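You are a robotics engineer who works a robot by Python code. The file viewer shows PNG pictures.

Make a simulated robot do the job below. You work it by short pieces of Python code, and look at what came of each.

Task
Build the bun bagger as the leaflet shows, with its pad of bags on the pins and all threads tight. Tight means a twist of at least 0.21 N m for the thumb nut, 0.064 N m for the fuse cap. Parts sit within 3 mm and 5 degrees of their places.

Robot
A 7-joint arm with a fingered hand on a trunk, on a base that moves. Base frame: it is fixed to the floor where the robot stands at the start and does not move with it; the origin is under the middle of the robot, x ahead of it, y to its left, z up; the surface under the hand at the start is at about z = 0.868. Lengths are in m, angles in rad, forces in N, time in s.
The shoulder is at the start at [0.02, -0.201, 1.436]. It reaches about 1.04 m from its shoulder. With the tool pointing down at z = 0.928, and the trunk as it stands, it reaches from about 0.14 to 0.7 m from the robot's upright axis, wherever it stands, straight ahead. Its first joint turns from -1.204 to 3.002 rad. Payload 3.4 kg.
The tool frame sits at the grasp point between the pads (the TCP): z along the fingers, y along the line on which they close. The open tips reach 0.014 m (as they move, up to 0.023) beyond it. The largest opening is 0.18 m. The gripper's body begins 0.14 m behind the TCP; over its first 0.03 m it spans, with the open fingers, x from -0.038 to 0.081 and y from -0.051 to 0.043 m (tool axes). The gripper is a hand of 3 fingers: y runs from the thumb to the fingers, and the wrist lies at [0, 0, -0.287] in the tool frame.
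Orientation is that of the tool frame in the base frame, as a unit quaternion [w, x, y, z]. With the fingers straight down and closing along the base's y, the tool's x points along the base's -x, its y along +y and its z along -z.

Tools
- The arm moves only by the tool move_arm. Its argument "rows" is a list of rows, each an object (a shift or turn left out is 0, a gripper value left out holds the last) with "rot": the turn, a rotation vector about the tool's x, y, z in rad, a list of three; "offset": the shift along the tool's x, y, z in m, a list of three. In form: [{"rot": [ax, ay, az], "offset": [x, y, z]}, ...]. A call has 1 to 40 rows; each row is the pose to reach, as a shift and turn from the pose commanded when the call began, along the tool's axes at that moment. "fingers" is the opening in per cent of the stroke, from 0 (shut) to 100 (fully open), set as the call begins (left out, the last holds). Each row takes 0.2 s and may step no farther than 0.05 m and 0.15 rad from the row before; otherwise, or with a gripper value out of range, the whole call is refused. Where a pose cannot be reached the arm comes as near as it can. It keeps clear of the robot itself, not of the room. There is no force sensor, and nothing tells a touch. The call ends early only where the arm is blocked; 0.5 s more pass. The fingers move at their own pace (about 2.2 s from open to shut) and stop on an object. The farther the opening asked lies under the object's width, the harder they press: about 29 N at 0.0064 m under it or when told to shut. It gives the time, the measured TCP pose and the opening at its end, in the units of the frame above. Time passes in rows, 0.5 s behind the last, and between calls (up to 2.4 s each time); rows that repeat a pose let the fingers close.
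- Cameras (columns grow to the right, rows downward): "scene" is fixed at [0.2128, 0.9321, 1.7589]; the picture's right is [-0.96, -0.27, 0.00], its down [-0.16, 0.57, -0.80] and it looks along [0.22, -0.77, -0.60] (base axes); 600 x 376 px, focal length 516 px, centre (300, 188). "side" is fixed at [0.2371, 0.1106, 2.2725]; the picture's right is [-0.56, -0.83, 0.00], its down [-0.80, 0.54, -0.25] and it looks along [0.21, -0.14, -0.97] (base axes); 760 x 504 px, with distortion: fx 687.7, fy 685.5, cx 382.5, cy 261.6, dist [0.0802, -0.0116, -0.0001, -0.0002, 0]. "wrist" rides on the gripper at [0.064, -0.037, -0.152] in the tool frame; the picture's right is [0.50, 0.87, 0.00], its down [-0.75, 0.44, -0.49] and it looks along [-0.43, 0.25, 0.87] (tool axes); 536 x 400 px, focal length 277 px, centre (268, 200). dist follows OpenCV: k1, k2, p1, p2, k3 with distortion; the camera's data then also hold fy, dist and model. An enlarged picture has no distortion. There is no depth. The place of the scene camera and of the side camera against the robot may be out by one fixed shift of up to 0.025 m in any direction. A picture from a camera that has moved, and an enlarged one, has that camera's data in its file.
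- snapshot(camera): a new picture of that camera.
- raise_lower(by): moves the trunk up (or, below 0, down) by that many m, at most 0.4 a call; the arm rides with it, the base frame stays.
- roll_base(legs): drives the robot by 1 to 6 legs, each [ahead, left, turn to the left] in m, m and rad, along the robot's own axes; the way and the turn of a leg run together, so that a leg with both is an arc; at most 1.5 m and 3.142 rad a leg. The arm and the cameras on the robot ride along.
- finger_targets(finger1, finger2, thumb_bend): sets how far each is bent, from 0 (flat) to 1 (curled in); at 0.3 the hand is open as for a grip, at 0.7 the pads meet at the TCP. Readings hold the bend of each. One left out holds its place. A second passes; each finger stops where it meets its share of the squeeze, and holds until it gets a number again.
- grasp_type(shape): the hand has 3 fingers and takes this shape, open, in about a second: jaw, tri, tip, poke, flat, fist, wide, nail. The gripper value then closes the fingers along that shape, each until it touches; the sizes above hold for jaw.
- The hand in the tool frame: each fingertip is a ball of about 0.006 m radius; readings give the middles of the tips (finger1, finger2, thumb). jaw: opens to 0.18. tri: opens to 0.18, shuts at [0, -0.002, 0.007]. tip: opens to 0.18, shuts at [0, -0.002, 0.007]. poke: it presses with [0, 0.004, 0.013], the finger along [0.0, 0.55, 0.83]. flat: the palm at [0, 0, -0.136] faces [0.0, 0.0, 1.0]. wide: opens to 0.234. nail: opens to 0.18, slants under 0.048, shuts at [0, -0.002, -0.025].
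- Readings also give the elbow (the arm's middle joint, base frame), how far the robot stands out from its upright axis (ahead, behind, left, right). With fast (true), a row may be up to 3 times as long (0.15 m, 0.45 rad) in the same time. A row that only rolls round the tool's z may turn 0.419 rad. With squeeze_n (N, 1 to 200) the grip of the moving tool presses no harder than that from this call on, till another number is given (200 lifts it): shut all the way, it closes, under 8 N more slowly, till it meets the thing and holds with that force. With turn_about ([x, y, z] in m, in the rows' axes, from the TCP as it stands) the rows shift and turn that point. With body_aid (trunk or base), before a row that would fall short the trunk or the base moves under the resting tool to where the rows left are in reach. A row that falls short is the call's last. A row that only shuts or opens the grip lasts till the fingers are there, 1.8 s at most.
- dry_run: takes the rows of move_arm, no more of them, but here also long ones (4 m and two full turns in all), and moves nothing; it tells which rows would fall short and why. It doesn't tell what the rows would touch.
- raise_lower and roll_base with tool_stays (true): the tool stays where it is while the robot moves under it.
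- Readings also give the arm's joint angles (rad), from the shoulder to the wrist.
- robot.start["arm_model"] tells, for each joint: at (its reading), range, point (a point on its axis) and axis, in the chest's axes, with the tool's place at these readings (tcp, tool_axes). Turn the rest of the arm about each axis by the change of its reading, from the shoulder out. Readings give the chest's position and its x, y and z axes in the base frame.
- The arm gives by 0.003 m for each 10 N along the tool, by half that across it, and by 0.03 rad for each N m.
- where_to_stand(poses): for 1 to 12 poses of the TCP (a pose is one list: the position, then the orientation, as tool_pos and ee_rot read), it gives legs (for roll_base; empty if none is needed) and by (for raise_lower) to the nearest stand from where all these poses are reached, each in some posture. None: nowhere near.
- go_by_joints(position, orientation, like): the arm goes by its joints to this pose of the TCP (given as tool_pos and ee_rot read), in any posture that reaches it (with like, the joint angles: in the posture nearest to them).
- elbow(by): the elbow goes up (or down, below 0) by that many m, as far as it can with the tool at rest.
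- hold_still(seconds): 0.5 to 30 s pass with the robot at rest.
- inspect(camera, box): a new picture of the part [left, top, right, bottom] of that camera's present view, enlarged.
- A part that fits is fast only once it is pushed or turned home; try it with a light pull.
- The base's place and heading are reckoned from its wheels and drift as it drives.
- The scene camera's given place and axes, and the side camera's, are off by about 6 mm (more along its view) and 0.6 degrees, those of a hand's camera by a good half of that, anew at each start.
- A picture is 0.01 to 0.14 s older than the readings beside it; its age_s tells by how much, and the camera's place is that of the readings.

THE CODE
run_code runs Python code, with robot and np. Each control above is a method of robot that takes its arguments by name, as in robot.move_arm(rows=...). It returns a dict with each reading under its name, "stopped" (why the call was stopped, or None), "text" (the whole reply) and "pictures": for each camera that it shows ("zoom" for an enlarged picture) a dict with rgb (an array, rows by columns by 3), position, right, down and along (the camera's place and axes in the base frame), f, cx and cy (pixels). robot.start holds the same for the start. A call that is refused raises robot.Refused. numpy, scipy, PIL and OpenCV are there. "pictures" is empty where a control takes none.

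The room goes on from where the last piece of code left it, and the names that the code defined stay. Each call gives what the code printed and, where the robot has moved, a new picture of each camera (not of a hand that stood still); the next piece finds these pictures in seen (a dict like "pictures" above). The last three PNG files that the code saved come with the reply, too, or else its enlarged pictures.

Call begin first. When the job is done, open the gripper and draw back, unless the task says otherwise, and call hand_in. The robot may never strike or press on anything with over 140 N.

Request:
begin()

```text
The code runs in /workdir/runs/start0.
clock: 0.0
tool_pos: [0.5714, -0.064, 1.0997]
ee_rot: [-0.001, 0.0, 1.0, 0.001]
width: 0.1797
shape: jaw
bend: [0.3, 0.3, 0.3]
fingertips: [[0.0827, 0.048, 0.0073], [-0.0832, 0.0473, 0.0074], [-0.0007, -0.096, 0.0074]]
joint angles: [0.998, 0.337, -0.742, 1.44, -2.258, 2.012, 2.281]
elbow: [0.3438, -0.3088, 1.2558]
trunk travel left (down, up): [-0.542, 0.0]
robot x, y, heading: [-0.0025, 0.0001, -0.0]
stands out: [0.672, 0.27, 0.248, 0.396]
chest position: [0.004, -0.0044, 1.4361]
chest axes: [[1.0, 0.0, -0.0024], [0.0, 1.0, 0.0031], [0.0024, -0.0031, 1.0]]
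at 0 s; pictures: scene, wrist, side
```

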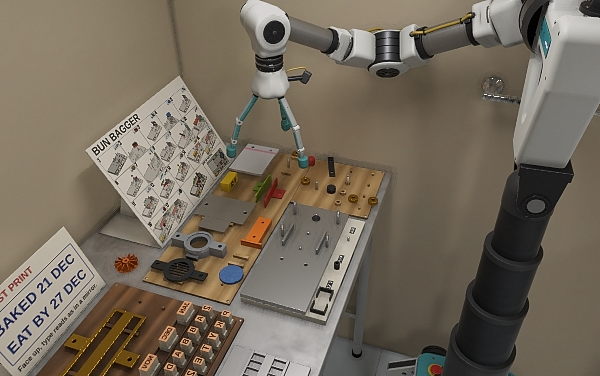

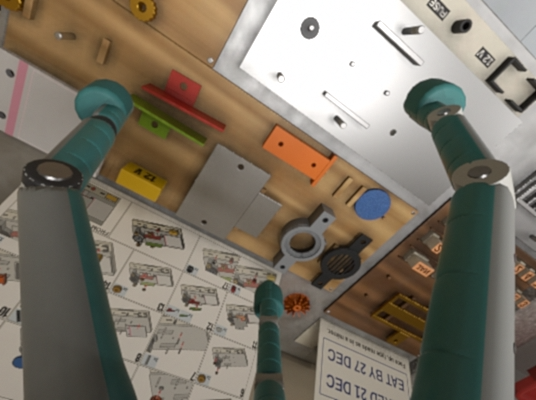

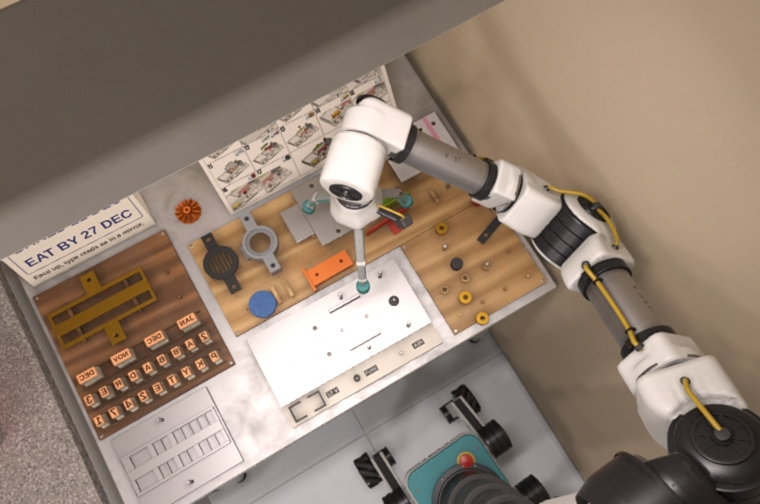

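```python
print(robot.start.keys())
print(robot.start['arm_model'])
r=robot.inspect(camera='scene',box=[80,70,240,250])
print(r['text'])
print({k:(v if k!='rgb' else v.shape) for k,v in r['pictures']['zoom'].items()})
```

```text
dict_keys(['stopped', 'text', 'clock', 'tool_pos', 'ee_rot', 'width', 'shape', 'bend', 'fingertips', 'joint angles', 'elbow', 'trunk travel left (down, up)', 'robot x, y, heading', 'stands out', 'chest position', 'chest axes', 'pictures', 'arm_model'])
{'at': [0.9985, 0.33667, -0.74264, 1.44059, -2.25793, 2.01324, 2.2808], 'range': [[-1.15192, 2.96706], [-0.40143, 2.56563], [-2.56563, 2.56563], [0.03491, 2.51327], [-2.86234, 2.86234], [-2.00713, 2.00713], [-3.00197, 3.00197]], 'point': [[0.0153, -0.1216, 0.001], [0.0153, -0.1965, 0.0012], [0.1071, -0.2349, -0.0574], [0.3401, -0.3037, -0.1781], [0.4406, -0.2498, -0.1477], [0.5624, -0.0566, -0.0447], [0.5627, -0.0569, -0.0997]], 'axis': [[0.0, -1.0, 0.0031], [-0.5388, -0.0026, -0.8424], [0.7951, -0.3319, -0.5075], [0.1593, -0.6932, 0.7029], [0.6834, 0.5912, 0.4282], [-0.6518, 0.7584, -0.0069], [0.0046, -0.0051, -1.0]], 'slides': [False, False, False, False, False, False, False], 'tcp': [0.5637, -0.0581, -0.3319], 'tool_axes': [[-1.0, 0.0001, -0.0046], [0.0001, 1.0, -0.0051], [0.0046, -0.0051, -1.0]]}
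2.09 times; it has an f, cx and cy of its own
{'position': array([0.2128, 0.9321, 1.7589]), 'right': array([-0.9615, -0.2746,  0.    ]), 'down': array([-0.164 ,  0.5743, -0.8021]), 'along': array([ 0.2203, -0.7712, -0.5972]), 'f': 1079.0, 'cx': 592.4, 'cy': 246.5, 'age_s': 0.114, 'rgb': (376, 600, 3)}
at 0 s; pictures: 002_zoom.png
```

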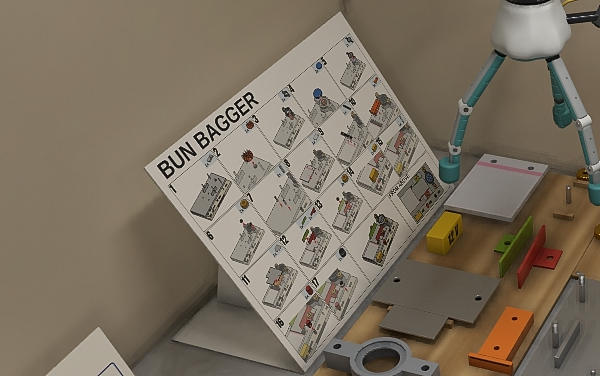

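```python
import cv2, os
from PIL import Image
from scipy.spatial.transform import Rotation as Rot
def save(img,name):
    Image.fromarray(np.ascontiguousarray(img).astype(np.uint8)).save(name)
def zoom(cam,box):
    return robot.inspect(camera=cam,box=[int(b) for b in box])['pictures']['zoom']
def ray(p,u,v):
    x=(u-p['cx'])/p['f']; y=(v-p['cy'])/p.get('fy',p['f'])
    if 'dist' in p and p['dist'] is not None:
        K=np.array([[p['f'],0,p['cx']],[0,p.get('fy',p['f']),p['cy']],[0,0,1]])
        x,y=cv2.undistortPoints(np.array([[[u,v]]],float),K,np.array(p['dist'],float))[0,0]
    d=np.array(p['right'])*x+np.array(p['down'])*y+np.array(p['along'])
    return np.array(p['position']),d/np.linalg.norm(d)
def onz(p,u,v,z):
    o,d=ray(p,u,v); return o+d*(z-o[2])/d[2]
def proj(p,P):
    P=np.atleast_2d(P)-np.array(p['position'])
    x=P@np.array(p['right']);y=P@np.array(p['down']);z=P@np.array(p['along'])
    x=x/z;y=y/z
    if 'dist' in p and p['dist'] is not None:
        k1,k2,p1,p2,k3=p['dist']; r2=x*x+y*y; s=1+k1*r2+k2*r2*r2+k3*r2**3
        x,y=x*s+2*p1*x*y+p2*(r2+2*x*x), y*s+p1*(r2+2*y*y)+2*p2*x*y
    return np.stack([p['cx']+p['f']*x,p['cy']+p.get('fy',p['f'])*y],-1)
def tri(obs):
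    A=np.zeros((3,3));b=np.zeros(3)
    for p,u,v in obs:
        o,d=ray(p,u,v);M=np.eye(3)-np.outer(d,d);A+=M;b+=M@o
    X=np.linalg.solve(A,b)
    return X,[np.round(proj(p,X)[0]-[u,v],1) for p,u,v in obs]
for k,p in robot.start['pictures'].items(): print(k,{a:(b if a!='rgb' else b.shape) for a,b in p.items()})
zs=[zoom('scene',b) for b in ([110,95,210,158],[100,140,200,203],[150,130,250,193],[110,185,210,248])]
big=np.vstack([np.hstack([zs[0]['rgb'],zs[2]['rgb']]),np.hstack([zs[1]['rgb'],zs[3]['rgb']])])
save(big,'a.png')
```

```text
scene {'position': array([0.2128, 0.9321, 1.7589]), 'right': array([-0.9615, -0.2746,  0.    ]), 'down': array([-0.164 ,  0.5743, -0.8021]), 'along': array([ 0.2203, -0.7712, -0.5972]), 'f': 516.5, 'cx': 300.0, 'cy': 188.0, 'age_s': 0.114, 'rgb': (376, 600, 3)}
wrist {'position': array([ 0.5093, -0.103 ,  1.2525]), 'right': array([-0.5003,  0.8659,  0.0015]), 'down': array([0.7548, 0.4352, 0.4908]), 'along': array([ 0.4243,  0.2467, -0.8713]), 'f': 276.6, 'cx': 268.0, 'cy': 200.0, 'age_s': 0.042, 'rgb': (400, 536, 3)}
side {'position': array([0.2371, 0.1106, 2.2725]), 'right': array([-0.5572, -0.8304,  0.    ]), 'down': array([-0.8035,  0.5392, -0.2522]), 'along': array([ 0.2094, -0.1405, -0.9677]), 'f': 687.7, 'cx': 382.5, 'cy': 261.6, 'fy': 685.5, 'dist': array([ 0.0802, -0.0116, -0.0001, -0.0002,  0.    ]), 'model': 'radial', 'age_s': 0.107, 'rgb': (504, 760, 3)}
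at 0 s; pictures: a.png
```

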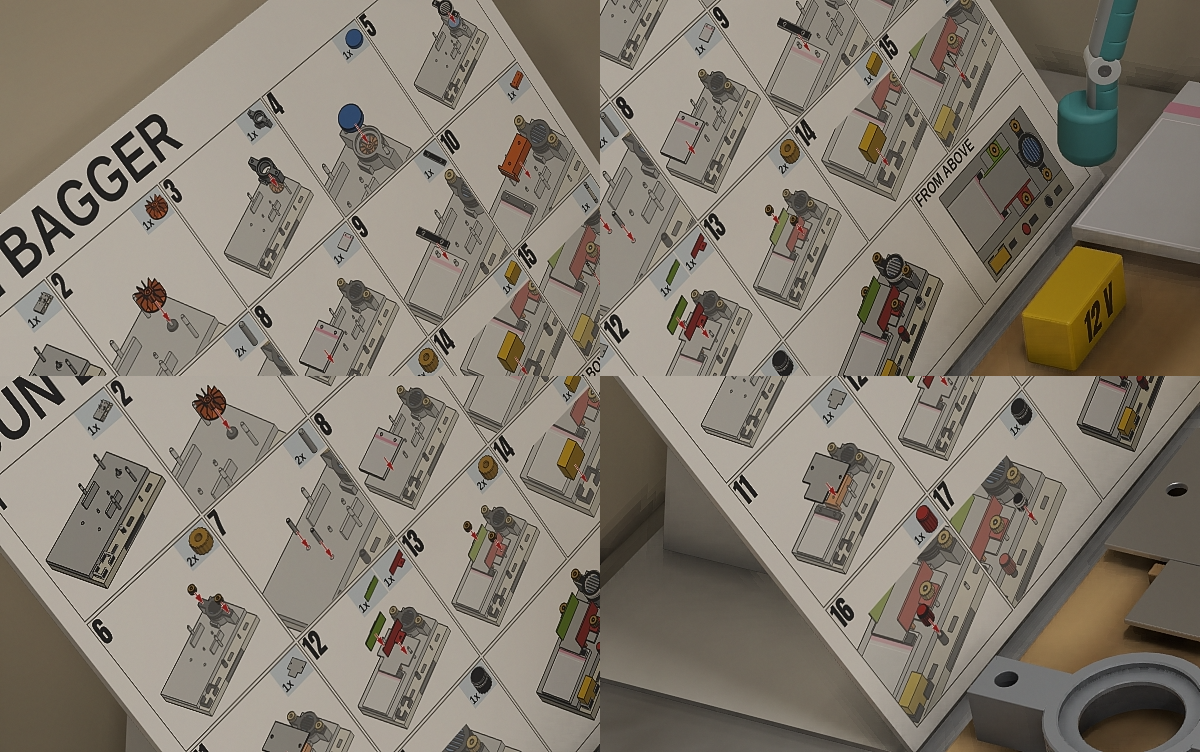

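```python
S=robot.start['pictures']
for n,(u,v) in dict(bl=(162,248),br=(229,163)).items(): print(n,onz(S['scene'],u,v,0.868))
for n,(u,v) in dict(bl=(232,213),br=(398,113)).items(): print(n,onz(S['side'],u,v,0.868))
for n,(u,v) in dict(p1=(246,337),p2=(398,248),p3=(441,343),p4=(295,425),imp=(188,210),tray1=(188,243),tray2=(237,337),tray3=(556,286),tray4=(455,336)).items(): print(n,onz(S['side'],u,v,0.885))
z=zoom('side',[180,170,400,350]); z2=zoom('side',[360,100,580,350]); z3=zoom('side',[230,240,460,430])
save(z['rgb'],'a.png');save(z2['rgb'],'b.png');save(z3['rgb'],'c.png')
```

```text
bl [0.80401522 0.11767233 0.868     ]
br [ 0.78784015 -0.28248932  0.868     ]
bl [0.8101013  0.11412567 0.868     ]
br [ 0.80675449 -0.31324818  0.868     ]
p1 [0.55983814 0.2258937  0.885     ]
p2 [ 0.54377496 -0.13428786  0.885     ]
p3 [ 0.33003494 -0.09399656  0.885     ]
p4 [0.35788255 0.23529702 0.885     ]
imp [0.86001115 0.18729248 0.885     ]
tray1 [0.79682108 0.22367896 0.885     ]
tray2 [0.56994698 0.24084473 0.885     ]
tray3 [ 0.29542399 -0.35804459  0.885     ]
tray4 [ 0.32592967 -0.12572102  0.885     ]
at 0 s; pictures: a.png, b.png, c.png
```

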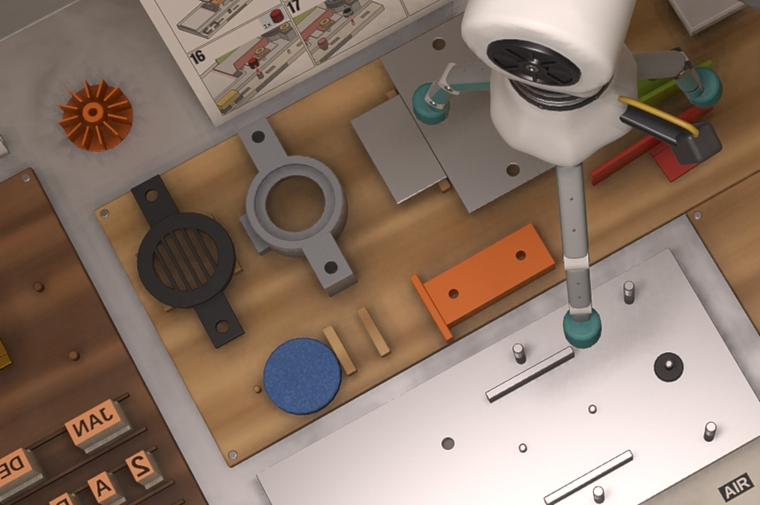

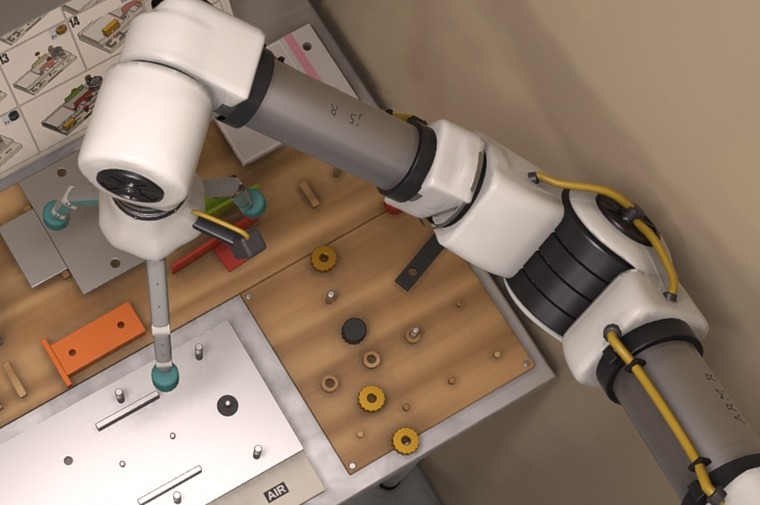

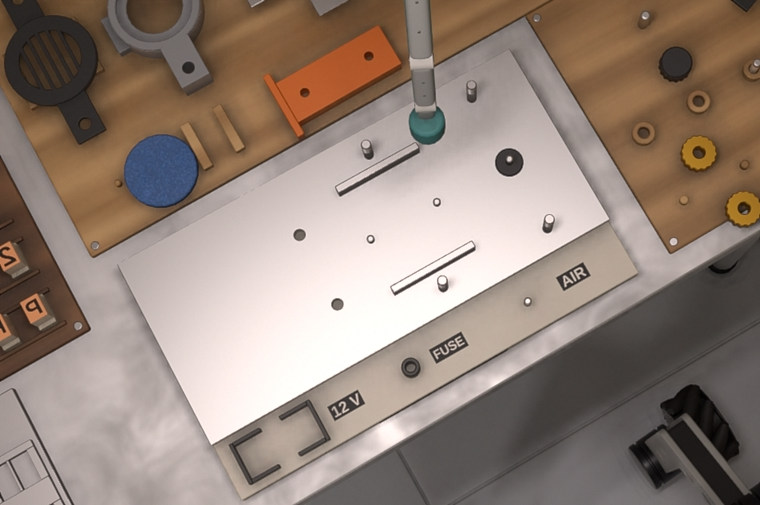

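```python
o,d=ray(S['scene'],85,150); print(o+d*(0.116-o[1])/d[1])
o,d=ray(S['scene'],180,75); print(o+d*(-0.30-o[1])/d[1])
def q2R(q): return Rot.from_quat([q[1],q[2],q[3],q[0]]).as_matrix()
def R2q(R):
    q=Rot.from_matrix(R).as_quat(); return [float(q[3]),float(q[0]),float(q[1]),float(q[2])]
RD=np.array([[-1,0,0],[0,1,0],[0,0,-1.]])
def Rz(a): return Rot.from_euler('z',a,degrees=True).as_matrix()
def Ry(a): return Rot.from_euler('y',a,degrees=True).as_matrix()
def Rx(a): return Rot.from_euler('x',a,degrees=True).as_matrix()
def down(yaw): return Rz(yaw)@RD
class St: pass
st=St(); st.r=robot.start
st.p=np.array(robot.start['tool_pos'],float); st.R=q2R(robot.start['ee_rot'])
def meas(r=None):
    r=r or st.r
    return np.array(r['tool_pos'],float), q2R(r['ee_rot'])
def sync():
    st.p,st.R=meas()
def yawof(R):
    M=R@RD.T; return np.degrees(np.arctan2(M[1,0],M[0,0]))
def show(r=None):
    r=r or st.r
    p,R=meas(r)
    print('t',r['clock'],'p',np.round(p,4),'yaw %.1f'%yawof(R),'z',np.round(R[:,2],3),'w',r['width'],'err',np.round((p-st.p)*1000,1),'rerr',np.round(np.degrees(Rot.from_matrix(R@st.R.T).as_rotvec()),2),'q',np.round(r['joint angles'],2),'STOP:'+str(r['stopped']) if r['stopped'] else '')
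def mkrows(way,step=0.04,rstep=0.12):
    rows=[];p0,R0=st.p,st.R;pp,RR=p0,R0
    for (p,R) in way:
        p=np.array(p,float)
        rv=Rot.from_matrix(RR.T@R).as_rotvec()
        n=max(1,int(np.ceil(max(np.linalg.norm(p-pp)/step,np.linalg.norm(rv)/rstep)-1e-9)))
        for i in range(1,n+1):
            pi=pp+(p-pp)*i/n; Ri=RR@Rot.from_rotvec(rv*i/n).as_matrix()
            rows.append((pi,Ri))
        pp,RR=p,R
    return rows
def rel(rows):
    return [dict(offset=[float(x) for x in st.R.T@(p-st.p)],rot=[float(x) for x in Rot.from_matrix(st.R.T@R).as_rotvec()]) for p,R in rows]
def path(way,step=0.04,rstep=0.12,hold=0,quiet=False,**kw):
    rows=mkrows(way,step,rstep); rows+= [rows[-1]]*hold
    while rows:
        n=min(len(rows),38)
        # keep each call under 170 deg
        while n>1 and max(np.linalg.norm(Rot.from_matrix(st.R.T@R).as_rotvec()) for _,R in rows[:n])>2.9: n-=1
        ch,rows=rows[:n],rows[n:]
        r=robot.move_arm(rows=rel(ch),**kw); st.r=r
        st.p,st.R=ch[-1]
        if r['stopped']:
            show(); print(r['text']); sync(); return r
        kw.pop('fingers',None)
    if not quiet: show()
    return r
def go(p=None,R=None,**kw):
    return path([(st.p if p is None else np.array(p,float), st.R if R is None else R)],**kw)
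def dry(way):
    rows=[(np.array(p,float),R) for p,R in way]
    print(robot.dry_run(rows=rel(rows))['text'])
CAMP=np.array([0.064,-0.037,-0.152])
Rv=Ry(-35)@down(-30)
print(Rv@np.array([-0.43,0.25,0.87]))
pc=np.array([0.60,-0.08,1.20]); pt=pc-Rv@CAMP; print(pt)
dry([(pt,Rv)])
```

```text
[0.95122501 0.116      1.13068399]
[ 0.92209494 -0.3         1.1351695 ]
[ 0.90645029  0.00150635 -0.42737057]
[ 0.74773995 -0.07995706  1.11789089]
every row is in reach
fingertips at the last pose, as now bent (base frame): [[0.711, 0.003, 1.086], [0.829, -0.08, 1.169], [0.711, -0.163, 1.086]]
at 0 s; pictures: scene, wrist, side
```

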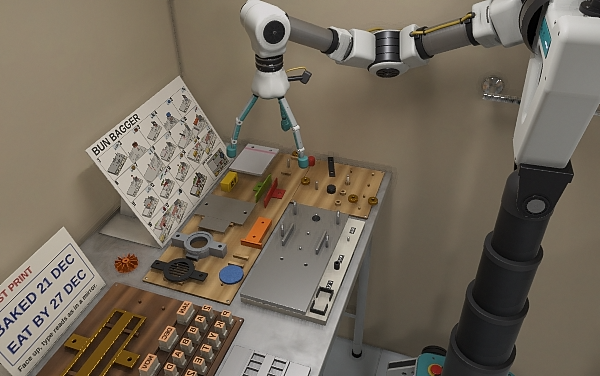

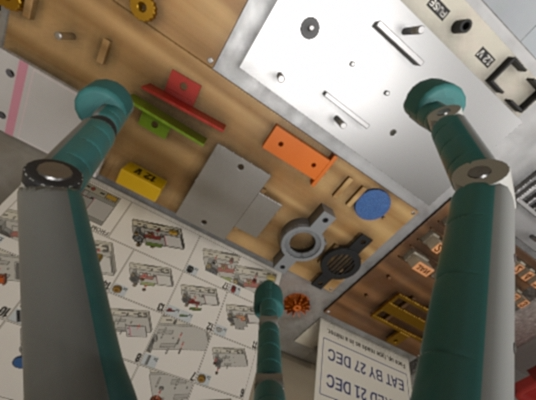

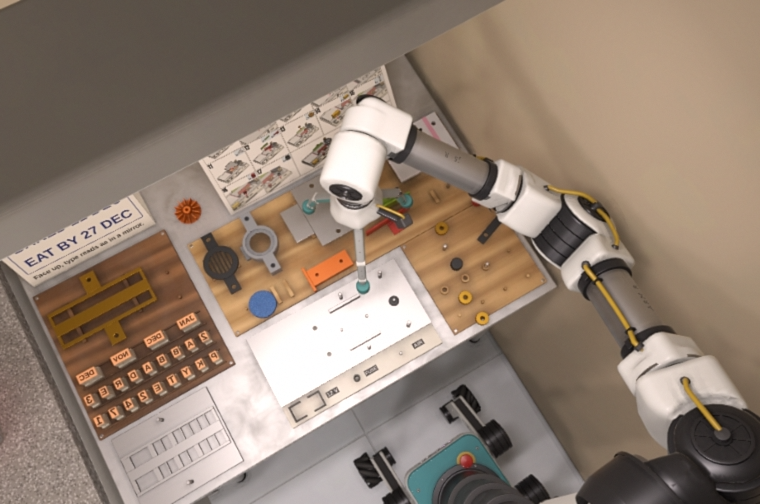

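```python
for uv in [(0,258),(250,135),(500,3),(0,205),(200,112),(420,5)]:
    o,d=ray(S['side'],*uv); print(uv,np.round(d/-d[2],3))
Rv=Ry(-45)@down(-30)
pc=np.array([0.55,-0.08,1.17]); pt=pc-Rv@CAMP; print(pt, pt-Rv[:,2]*0.287)
dry([(pt,Rv)])
go(pt,Rv)
```

```text
(0, 258) [ 0.534  0.319 -1.   ]
(250, 135) [ 0.503 -0.087 -1.   ]
(500, 3) [ 0.474 -0.551 -1.   ]
(0, 205) [ 0.609  0.282 -1.   ]
(200, 112) [ 0.58  -0.042 -1.   ]
(420, 5) [ 0.545 -0.44  -1.   ]
[ 0.70975354 -0.07995706  1.11479308] [ 0.5068139  -0.07995706  1.31773273]
every row is in reach
fingertips at the last pose, as now bent (base frame): [[0.679, 0.003, 1.077], [0.781, -0.08, 1.179], [0.679, -0.163, 1.078]]
t 0.9 p [ 0.5781 -0.0642  1.1002] yaw -1.6 z [ 0.044  0.011 -0.999] w 0.1797 err [-131.7   15.8  -14.6] rerr [-11.1   41.42  26.83] q [ 1.    0.36 -0.75  1.47 -2.26  1.97  2.31] STOP:stopped in row 3: the arm was blocked; the commanded pose is now the measured one
clock: 0.9
tool_pos: [0.5781, -0.0642, 1.1002]
ee_rot: [0.022, 0.014, 1.0, 0.006]
width: 0.1797
shape: jaw
bend: [0.3, 0.3, 0.3]
fingertips: [[0.0827, 0.048, 0.0073], [-0.0832, 0.0473, 0.0074], [-0.0007, -0.096, 0.0074]]
joint angles: [0.997, 0.356, -0.75, 1.466, -2.258, 1.972, 2.314]
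elbow: [0.345, -0.3168, 1.2559]
joints allow a turn about the tool's z of: [0.698, -5.411]
trunk travel left (down, up): [-0.542, 0.001]
robot x, y, heading: [-0.0025, 0.0, -0.0]
stands out: [0.672, 0.27, 0.248, 0.402]
chest position: [0.0044, -0.0022, 1.435]
chest axes: [[1.0, 0.0, -0.0022], [0.0, 1.0, 0.0016], [0.0022, -0.0016, 1.0]]
stopped in row 3: the arm was blocked; the commanded pose is now the measured one
at 1 s; pictures: scene, wrist, side
```

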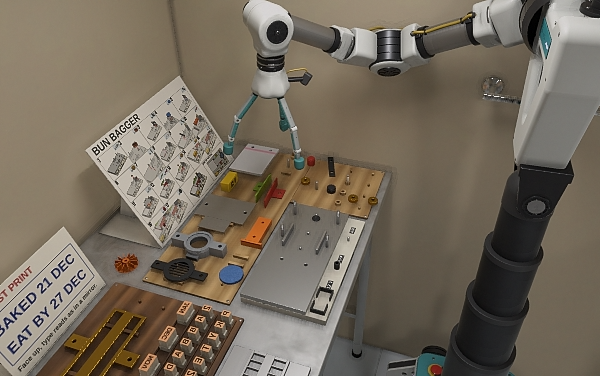

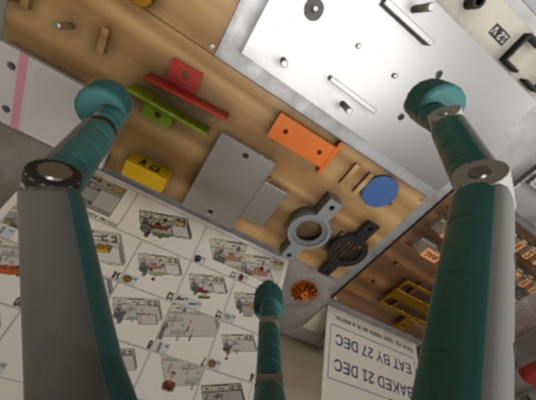

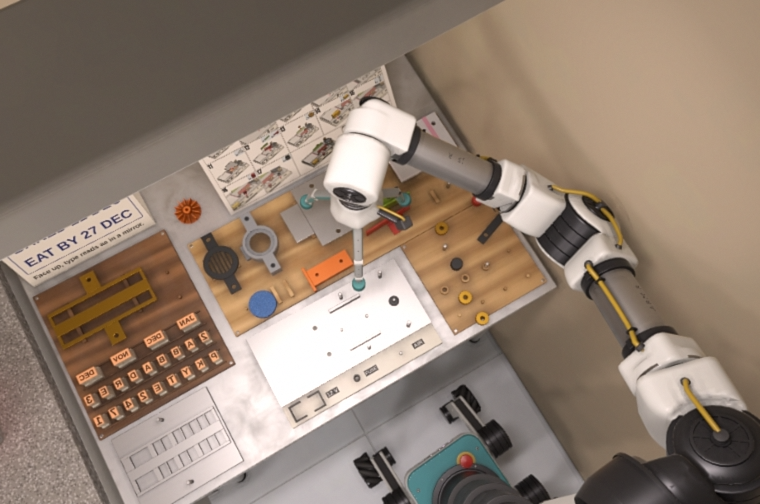

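```python
for uv in [(492,335),(540,408),(583,480)]: print('floor line side',onz(S['side'],*uv,0.0))
for uv in [(405,56),(470,160),(557,286)]: print('table edge side',onz(S['side'],*uv,0.868))
for uv in [(340,336),(400,357),(440,368)]: print('floor line scene',onz(S['scene'],*uv,0.0))
for uv in [(390,175),(330,158)]: print('table edge scene',onz(S['scene'],*uv,0.868))
z=zoom('side',[400,250,760,504]); z2=zoom('scene',[300,0,600,376]); z3=zoom('side',[300,0,700,280])
save(z['rgb'],'a.png');save(z2['rgb'],'b.png');save(z3['rgb'],'c.png')
```

```text
floor line side [ 0.31736718 -0.38012362  0.        ]
floor line side [ 0.04214997 -0.36781368  0.        ]
floor line side [-0.20419972 -0.34493333  0.        ]
table edge side [ 0.91458905 -0.40559924  0.868     ]
table edge side [ 0.6257113  -0.38077827  0.868     ]
table edge side [ 0.29499262 -0.36549945  0.868     ]
floor line scene [ 4.23016469e-01 -4.03294085e-01  2.22044605e-16]
floor line scene [ 0.17286484 -0.37012641  0.        ]
floor line scene [ 0.01724856 -0.36287998  0.        ]
table edge scene [ 0.30063239 -0.35482125  0.868     ]
table edge scene [ 0.49430077 -0.39549609  0.868     ]
at 1 s; pictures: a.png, b.png, c.png
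```

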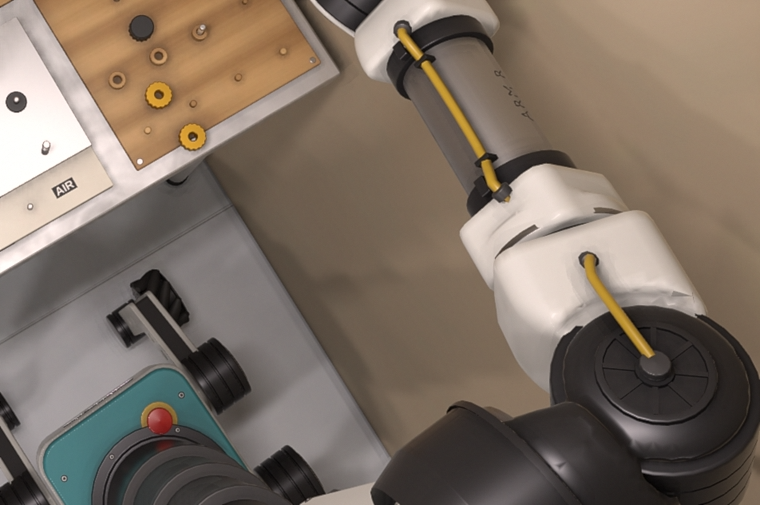

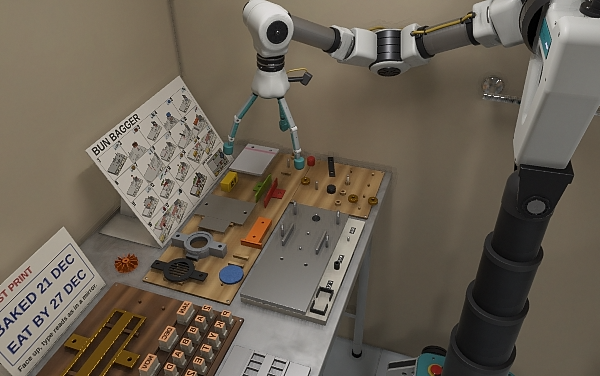

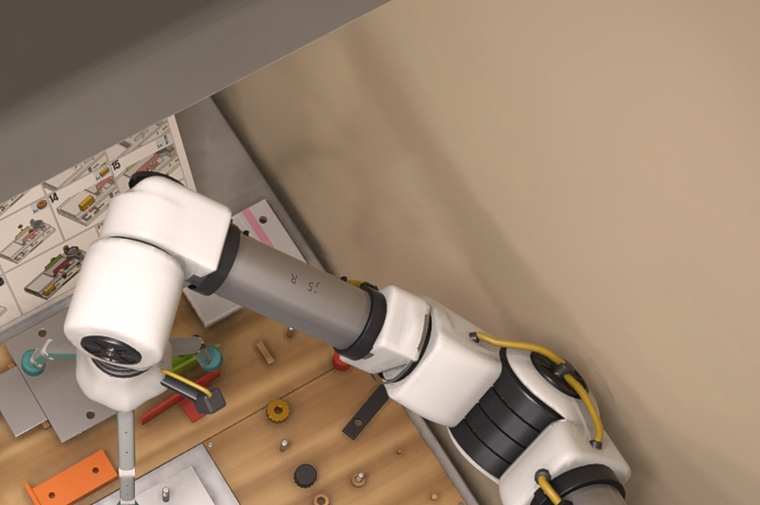

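```python
r=robot.roll_base(legs=[[0,0.2,0]]); st.r=r; sync(); print(r['text'])
```

```text
clock: 2.5
tool_pos: [0.5788, 0.1225, 1.0992]
ee_rot: [0.022, 0.014, 1.0, 0.012]
width: 0.1797
shape: jaw
bend: [0.3, 0.3, 0.3]
fingertips: [[0.0827, 0.048, 0.0073], [-0.0832, 0.0473, 0.0074], [-0.0007, -0.096, 0.0074]]
joint angles: [0.991, 0.37, -0.745, 1.47, -2.253, 1.967, 2.307]
elbow: [0.3395, -0.1212, 1.2552]
trunk travel left (down, up): [-0.542, 0.0]
robot x, y, heading: [-0.0015, 0.196, -0.001]
stands out: [0.673, 0.269, 0.268, 0.413]
chest position: [0.0045, 0.1866, 1.4355]
chest axes: [[1.0, 0.0008, -0.0023], [-0.0008, 1.0, 0.0072], [0.0023, -0.0072, 1.0]]
at 2 s; pictures: scene, wrist, side
```

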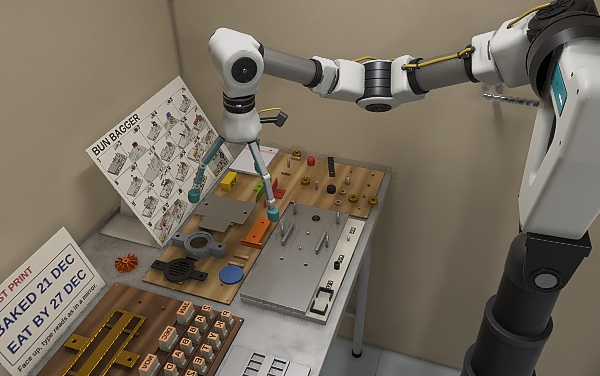

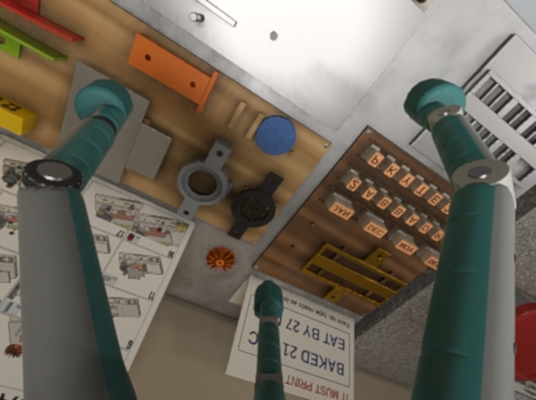

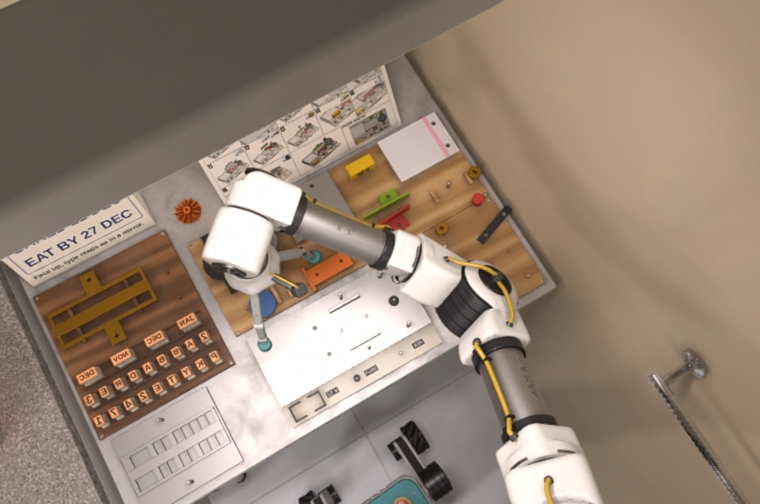

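```python
def show(r=None):
    r=r or st.r
    p,R=meas(r)
    print('t',r['clock'],'p',np.round(p,4),'yaw %.1f'%yawof(R),'z',np.round(R[:,2],3),'w',r['width'],'err',np.round((p-st.p)*1000,1),'rerr',np.round(np.degrees(Rot.from_matrix(R@st.R.T).as_rotvec()),2),'q',np.round(r['joint angles'],2),'elb',np.round(r['elbow'],2),'Rt %.3f'%(r['robot x, y, heading'][1]-r['stands out'][3]),'STOP:'+str(r['stopped']) if r['stopped'] else '')
r=robot.hold_still(seconds=1); st.r=r; sync(); show()
Rv=Ry(-45)@down(-30)
go([0.62,0.08,1.10],Ry(-25)@down(-15))
go([0.68,0.0,1.11],Rv)
```

```text
t 3.5 p [0.5778 0.1247 1.0992] yaw -1.6 z [ 0.044  0.021 -0.999] w 0.1797 err [0. 0. 0.] rerr [0. 0. 0.] q [ 1.    0.36 -0.75  1.47 -2.26  1.97  2.31] elb [ 0.35 -0.12  1.25] Rt -0.211 
t 5.6 p [0.62   0.0883 1.1005] yaw -16.3 z [ 0.42  -0.01  -0.907] w 0.1797 err [0.  8.3 0.5] rerr [-0.58  0.14 -0.08] q [ 0.94  0.57 -0.83  1.75 -2.4   1.69  2.62] elb [ 0.31 -0.19  1.26] Rt -0.277 
t 7.7 p [0.6797 0.0074 1.1112] yaw -39.3 z [ 0.704 -0.002 -0.71 ] w 0.1797 err [-0.3  7.4  1.2] rerr [ 0.01  0.24 -0.2 ] q [ 0.77  0.76 -0.72  1.86 -2.6   1.34  2.83] elb [ 0.24 -0.25  1.24] Rt -0.345
at 8 s; pictures: scene, wrist, side
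```

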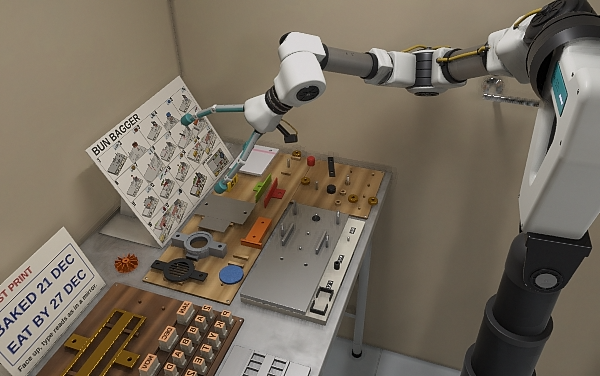

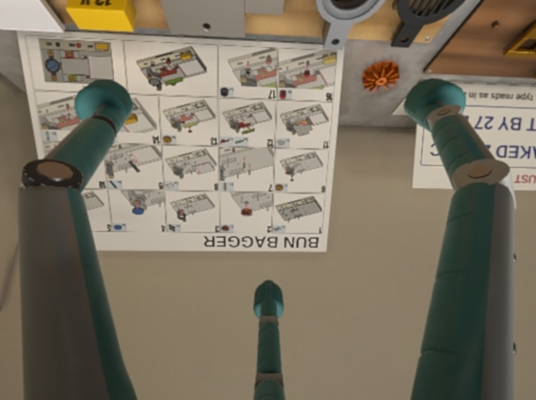

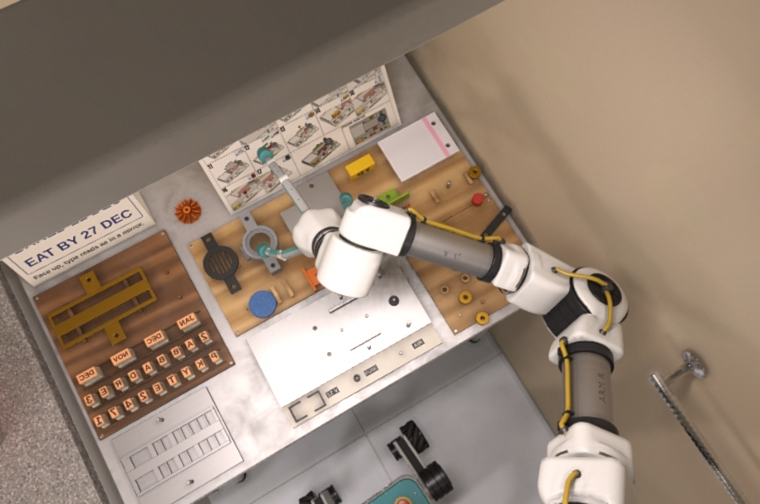

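```python
sync()
def zz(box,cam='wrist'):
    return zoom(cam,box)['rgb'][::-1,::-1]
cols=[(272,340),(214,282),(158,226),(100,168)]
def panel(cx,cy,w=84):
    h=w*400/536
    return zz([cx-w/2,cy-h/2,cx+w/2,cy+h/2])
a=np.vstack([np.hstack([panel(298,210,70),panel(246,210,70)]),np.hstack([panel(192,208,70),panel(138,207,70)])])
b=np.vstack([np.hstack([panel(302,168,72),panel(247,168,72)]),np.hstack([panel(190,166,72),panel(133,165,72)])])
c=np.vstack([np.hstack([panel(305,123,76),panel(248,122,76)]),np.hstack([panel(307,73,80),panel(248,71,80)])])
save(a,'a.png');save(b,'b.png');save(c,'c.png')
```

```text
at 8 s; pictures: a.png, b.png, c.png
```

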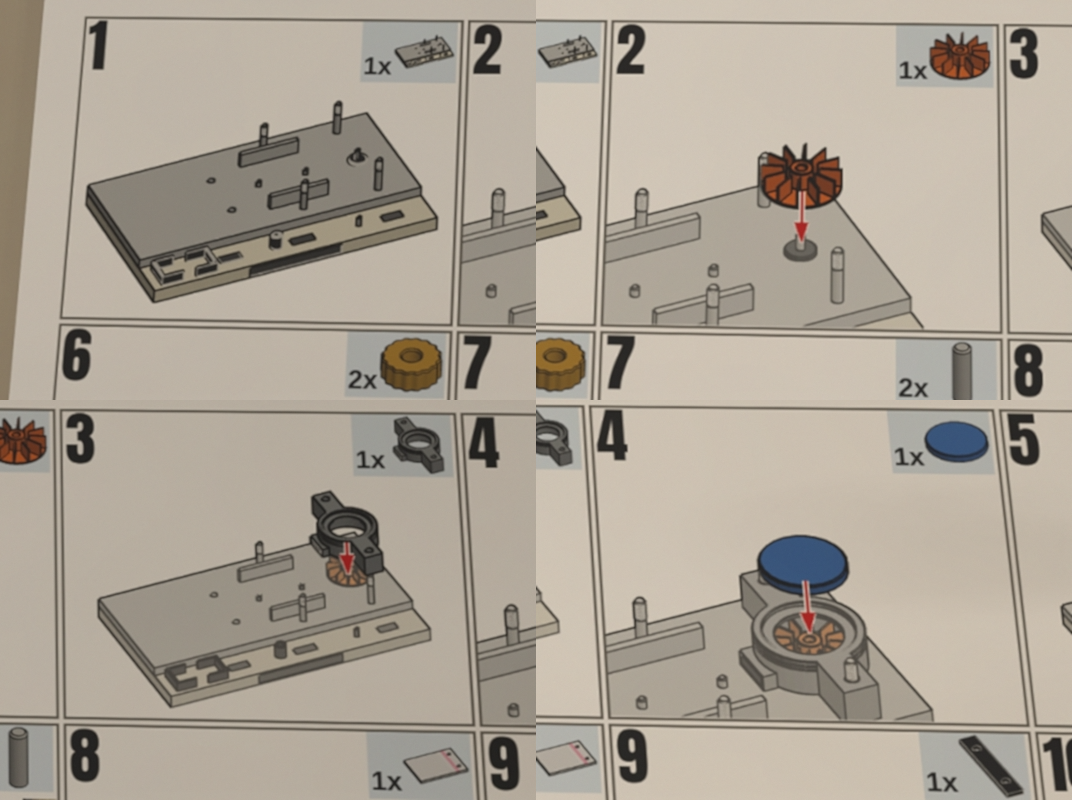

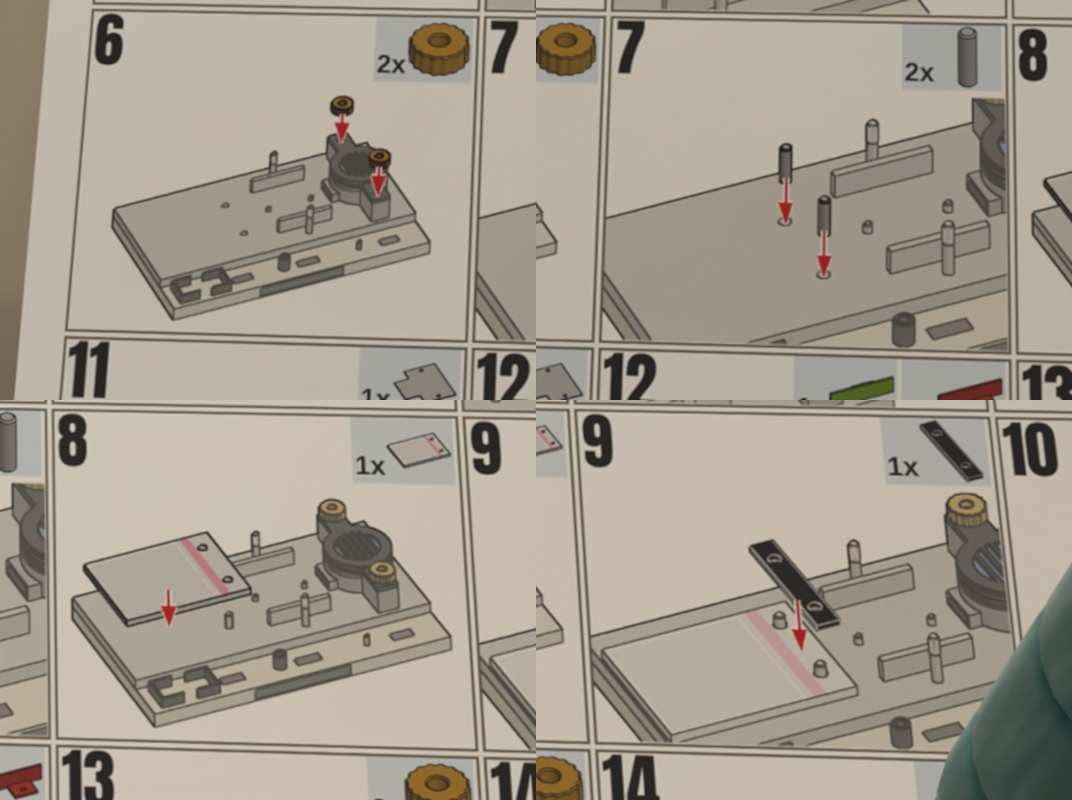

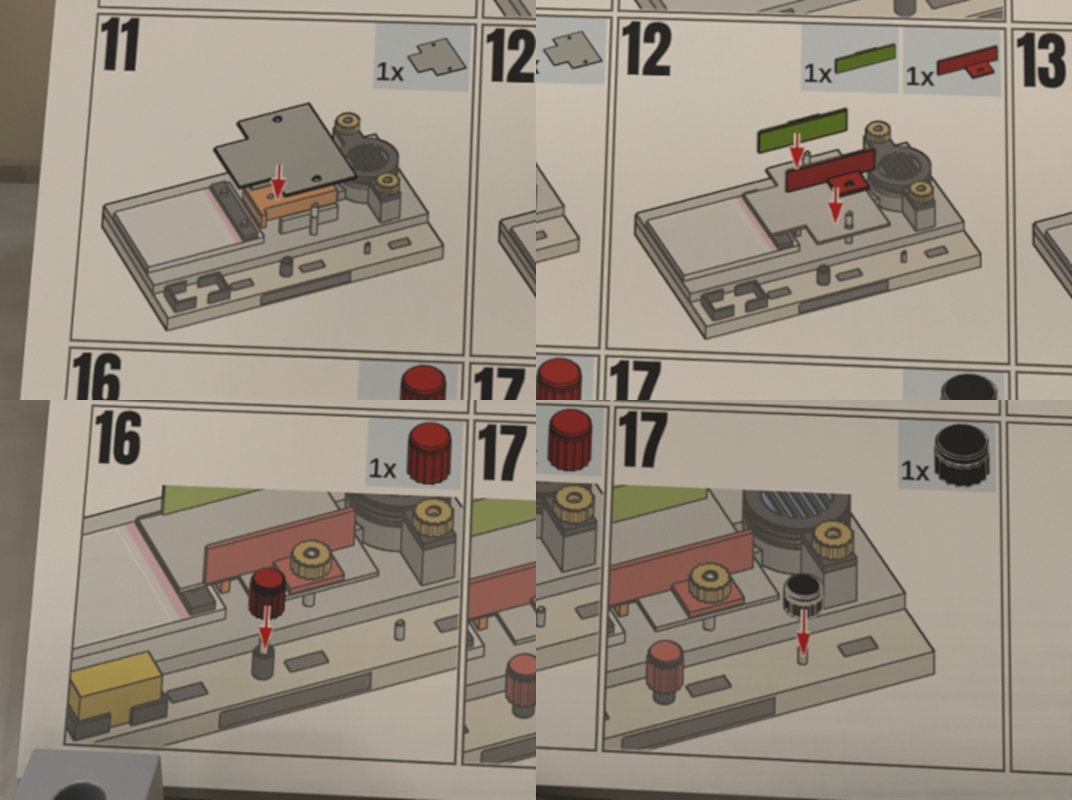

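```python
pc=st.p+st.R@CAMP
R2=Rz(-22)@st.R@Rz(-18)
p2=pc+np.array([0,-0.01,0])-R2@CAMP
dry([(p2,R2)])
go(p2,R2,rstep=0.08)
```

```text
every row is in reach
fingertips at the last pose, as now bent (base frame): [[0.656, 0.036, 1.054], [0.75, -0.039, 1.169], [0.63, -0.124, 1.091]]
t 8.9 p [ 0.6731 -0.0392  1.1081] yaw -38.5 z [ 0.656 -0.268 -0.705] w 0.1797 err [-1.   1.  -0.5] rerr [-0.34 -0.27  0.23] q [ 0.84  0.71 -0.79  1.86 -2.78  1.59  2.86] elb [ 0.26 -0.24  1.25] Rt -0.329
at 9 s; pictures: scene, wrist, side
```

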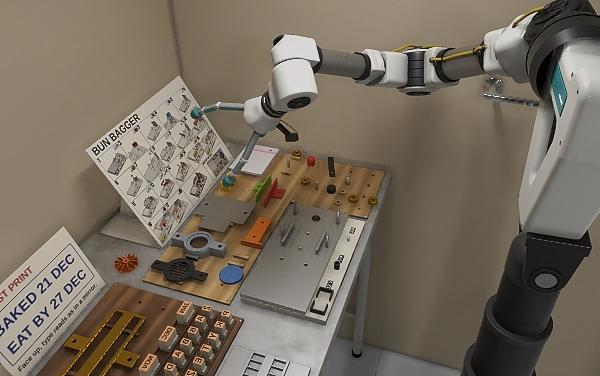

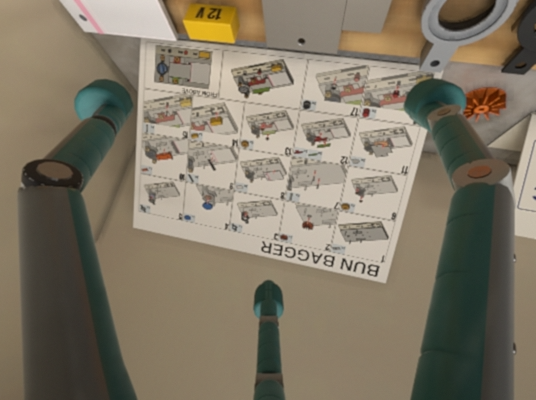

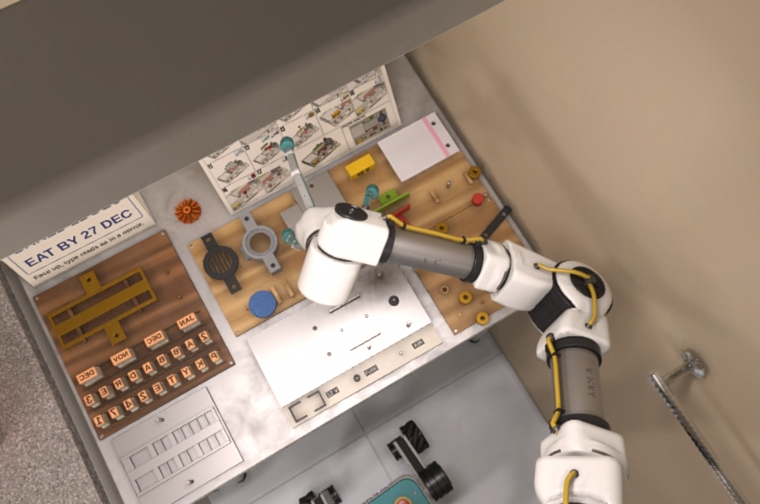

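```python
a=np.vstack([np.hstack([panel(161,194,64),panel(163,153,64)]),np.hstack([panel(267,126,68),panel(214,121,66)])])
b=np.vstack([np.hstack([panel(166,114,64),panel(325,136,70)])])
def up(i,s): return cv2.resize(np.ascontiguousarray(i),None,fx=s,fy=s,interpolation=cv2.INTER_CUBIC)
c=np.hstack([up(panel(263,77,80),1.5),up(panel(183,68,76),1.5)])
save(a,'a.png');save(up(b,1.4),'b.png');save(c,'c.png')
```

```text
at 9 s; pictures: a.png, b.png, c.png
```

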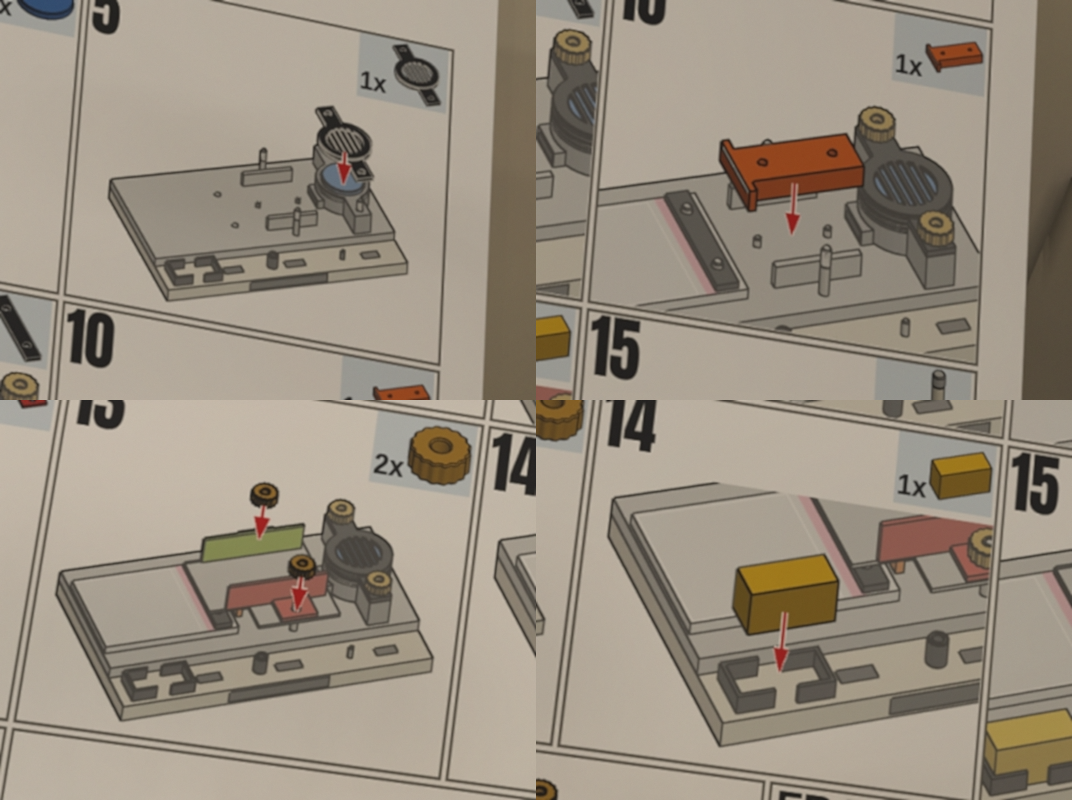

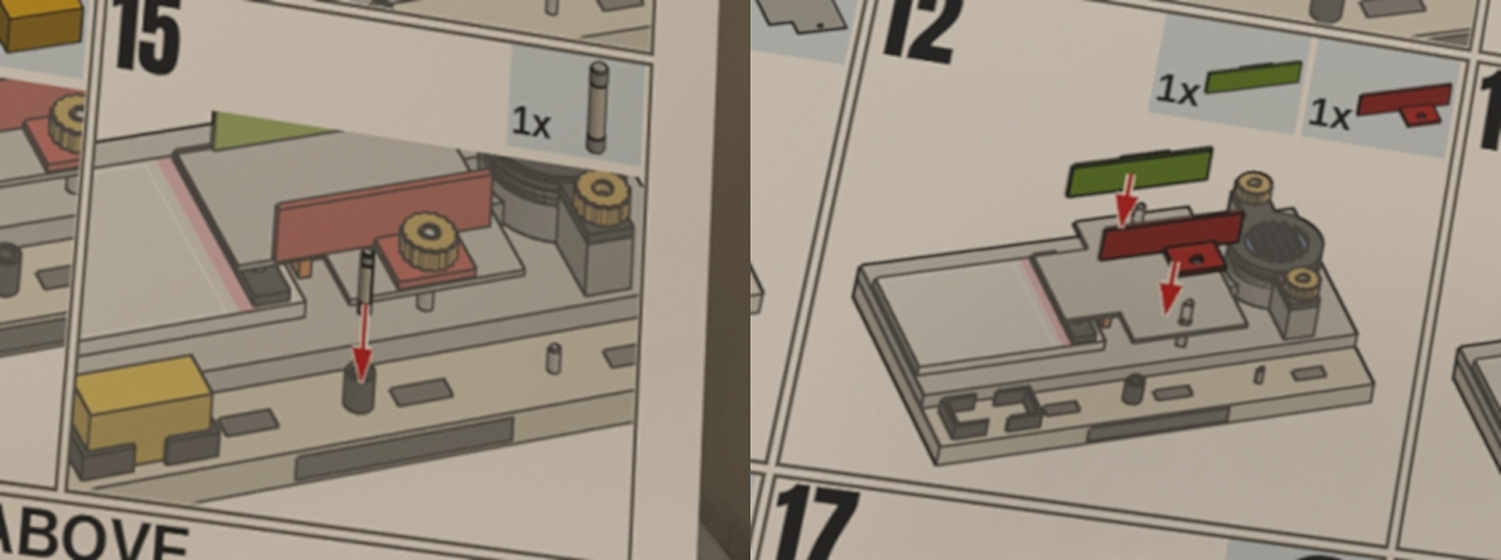

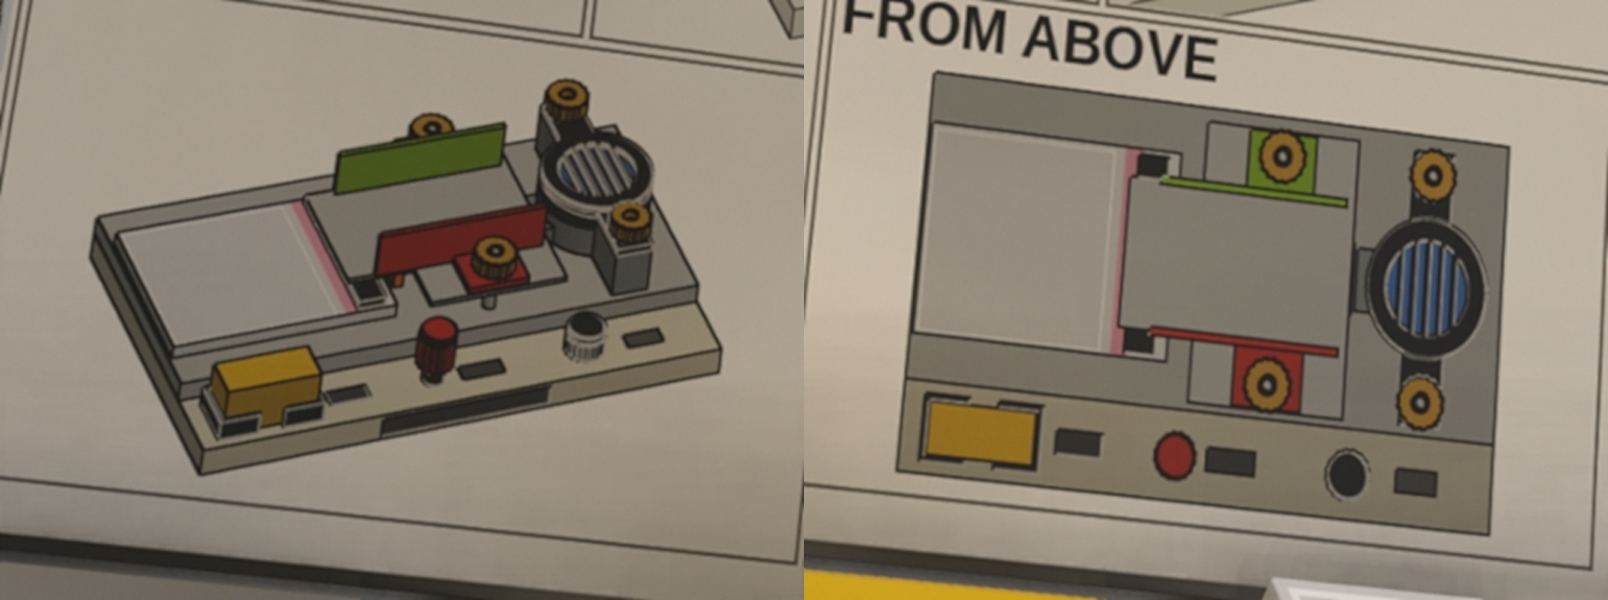

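```python
go([0.58,0.10,1.10],Ry(-15)@down(0))
go([0.45,0.25,1.10],down(60))
go([0.40,0.33,1.10],down(90))
```

```text
t 10.9 p [0.5786 0.1004 1.1012] yaw 0.4 z [ 0.266 -0.005 -0.964] w 0.1797 err [-1.4  0.4  1.2] rerr [-0.39 -0.4   0.3 ] q [ 0.98  0.54 -0.85  1.72 -2.27  1.81  2.39] elb [ 0.32 -0.18  1.26] Rt -0.270 
t 13.1 p [0.448  0.25   1.0983] yaw 60.0 z [ 0.006 -0.006 -1.   ] w 0.1797 err [-2.   0.  -1.7] rerr [-0.34 -0.33  0.  ] q [ 1.26  0.32 -1.31  1.67 -1.86  1.76  1.81] elb [ 0.38 -0.09  1.33] Rt -0.167 
t 14.6 p [0.3997 0.3297 1.0969] yaw 90.2 z [ 0.007 -0.007 -1.   ] w 0.1797 err [-0.3 -0.3 -3.1] rerr [-0.41 -0.41  0.16] q [ 1.29  0.13 -1.38  1.64 -1.85  1.74  1.46] elb [ 0.39 -0.02  1.34] Rt -0.084
at 15 s; pictures: scene, wrist, side
```

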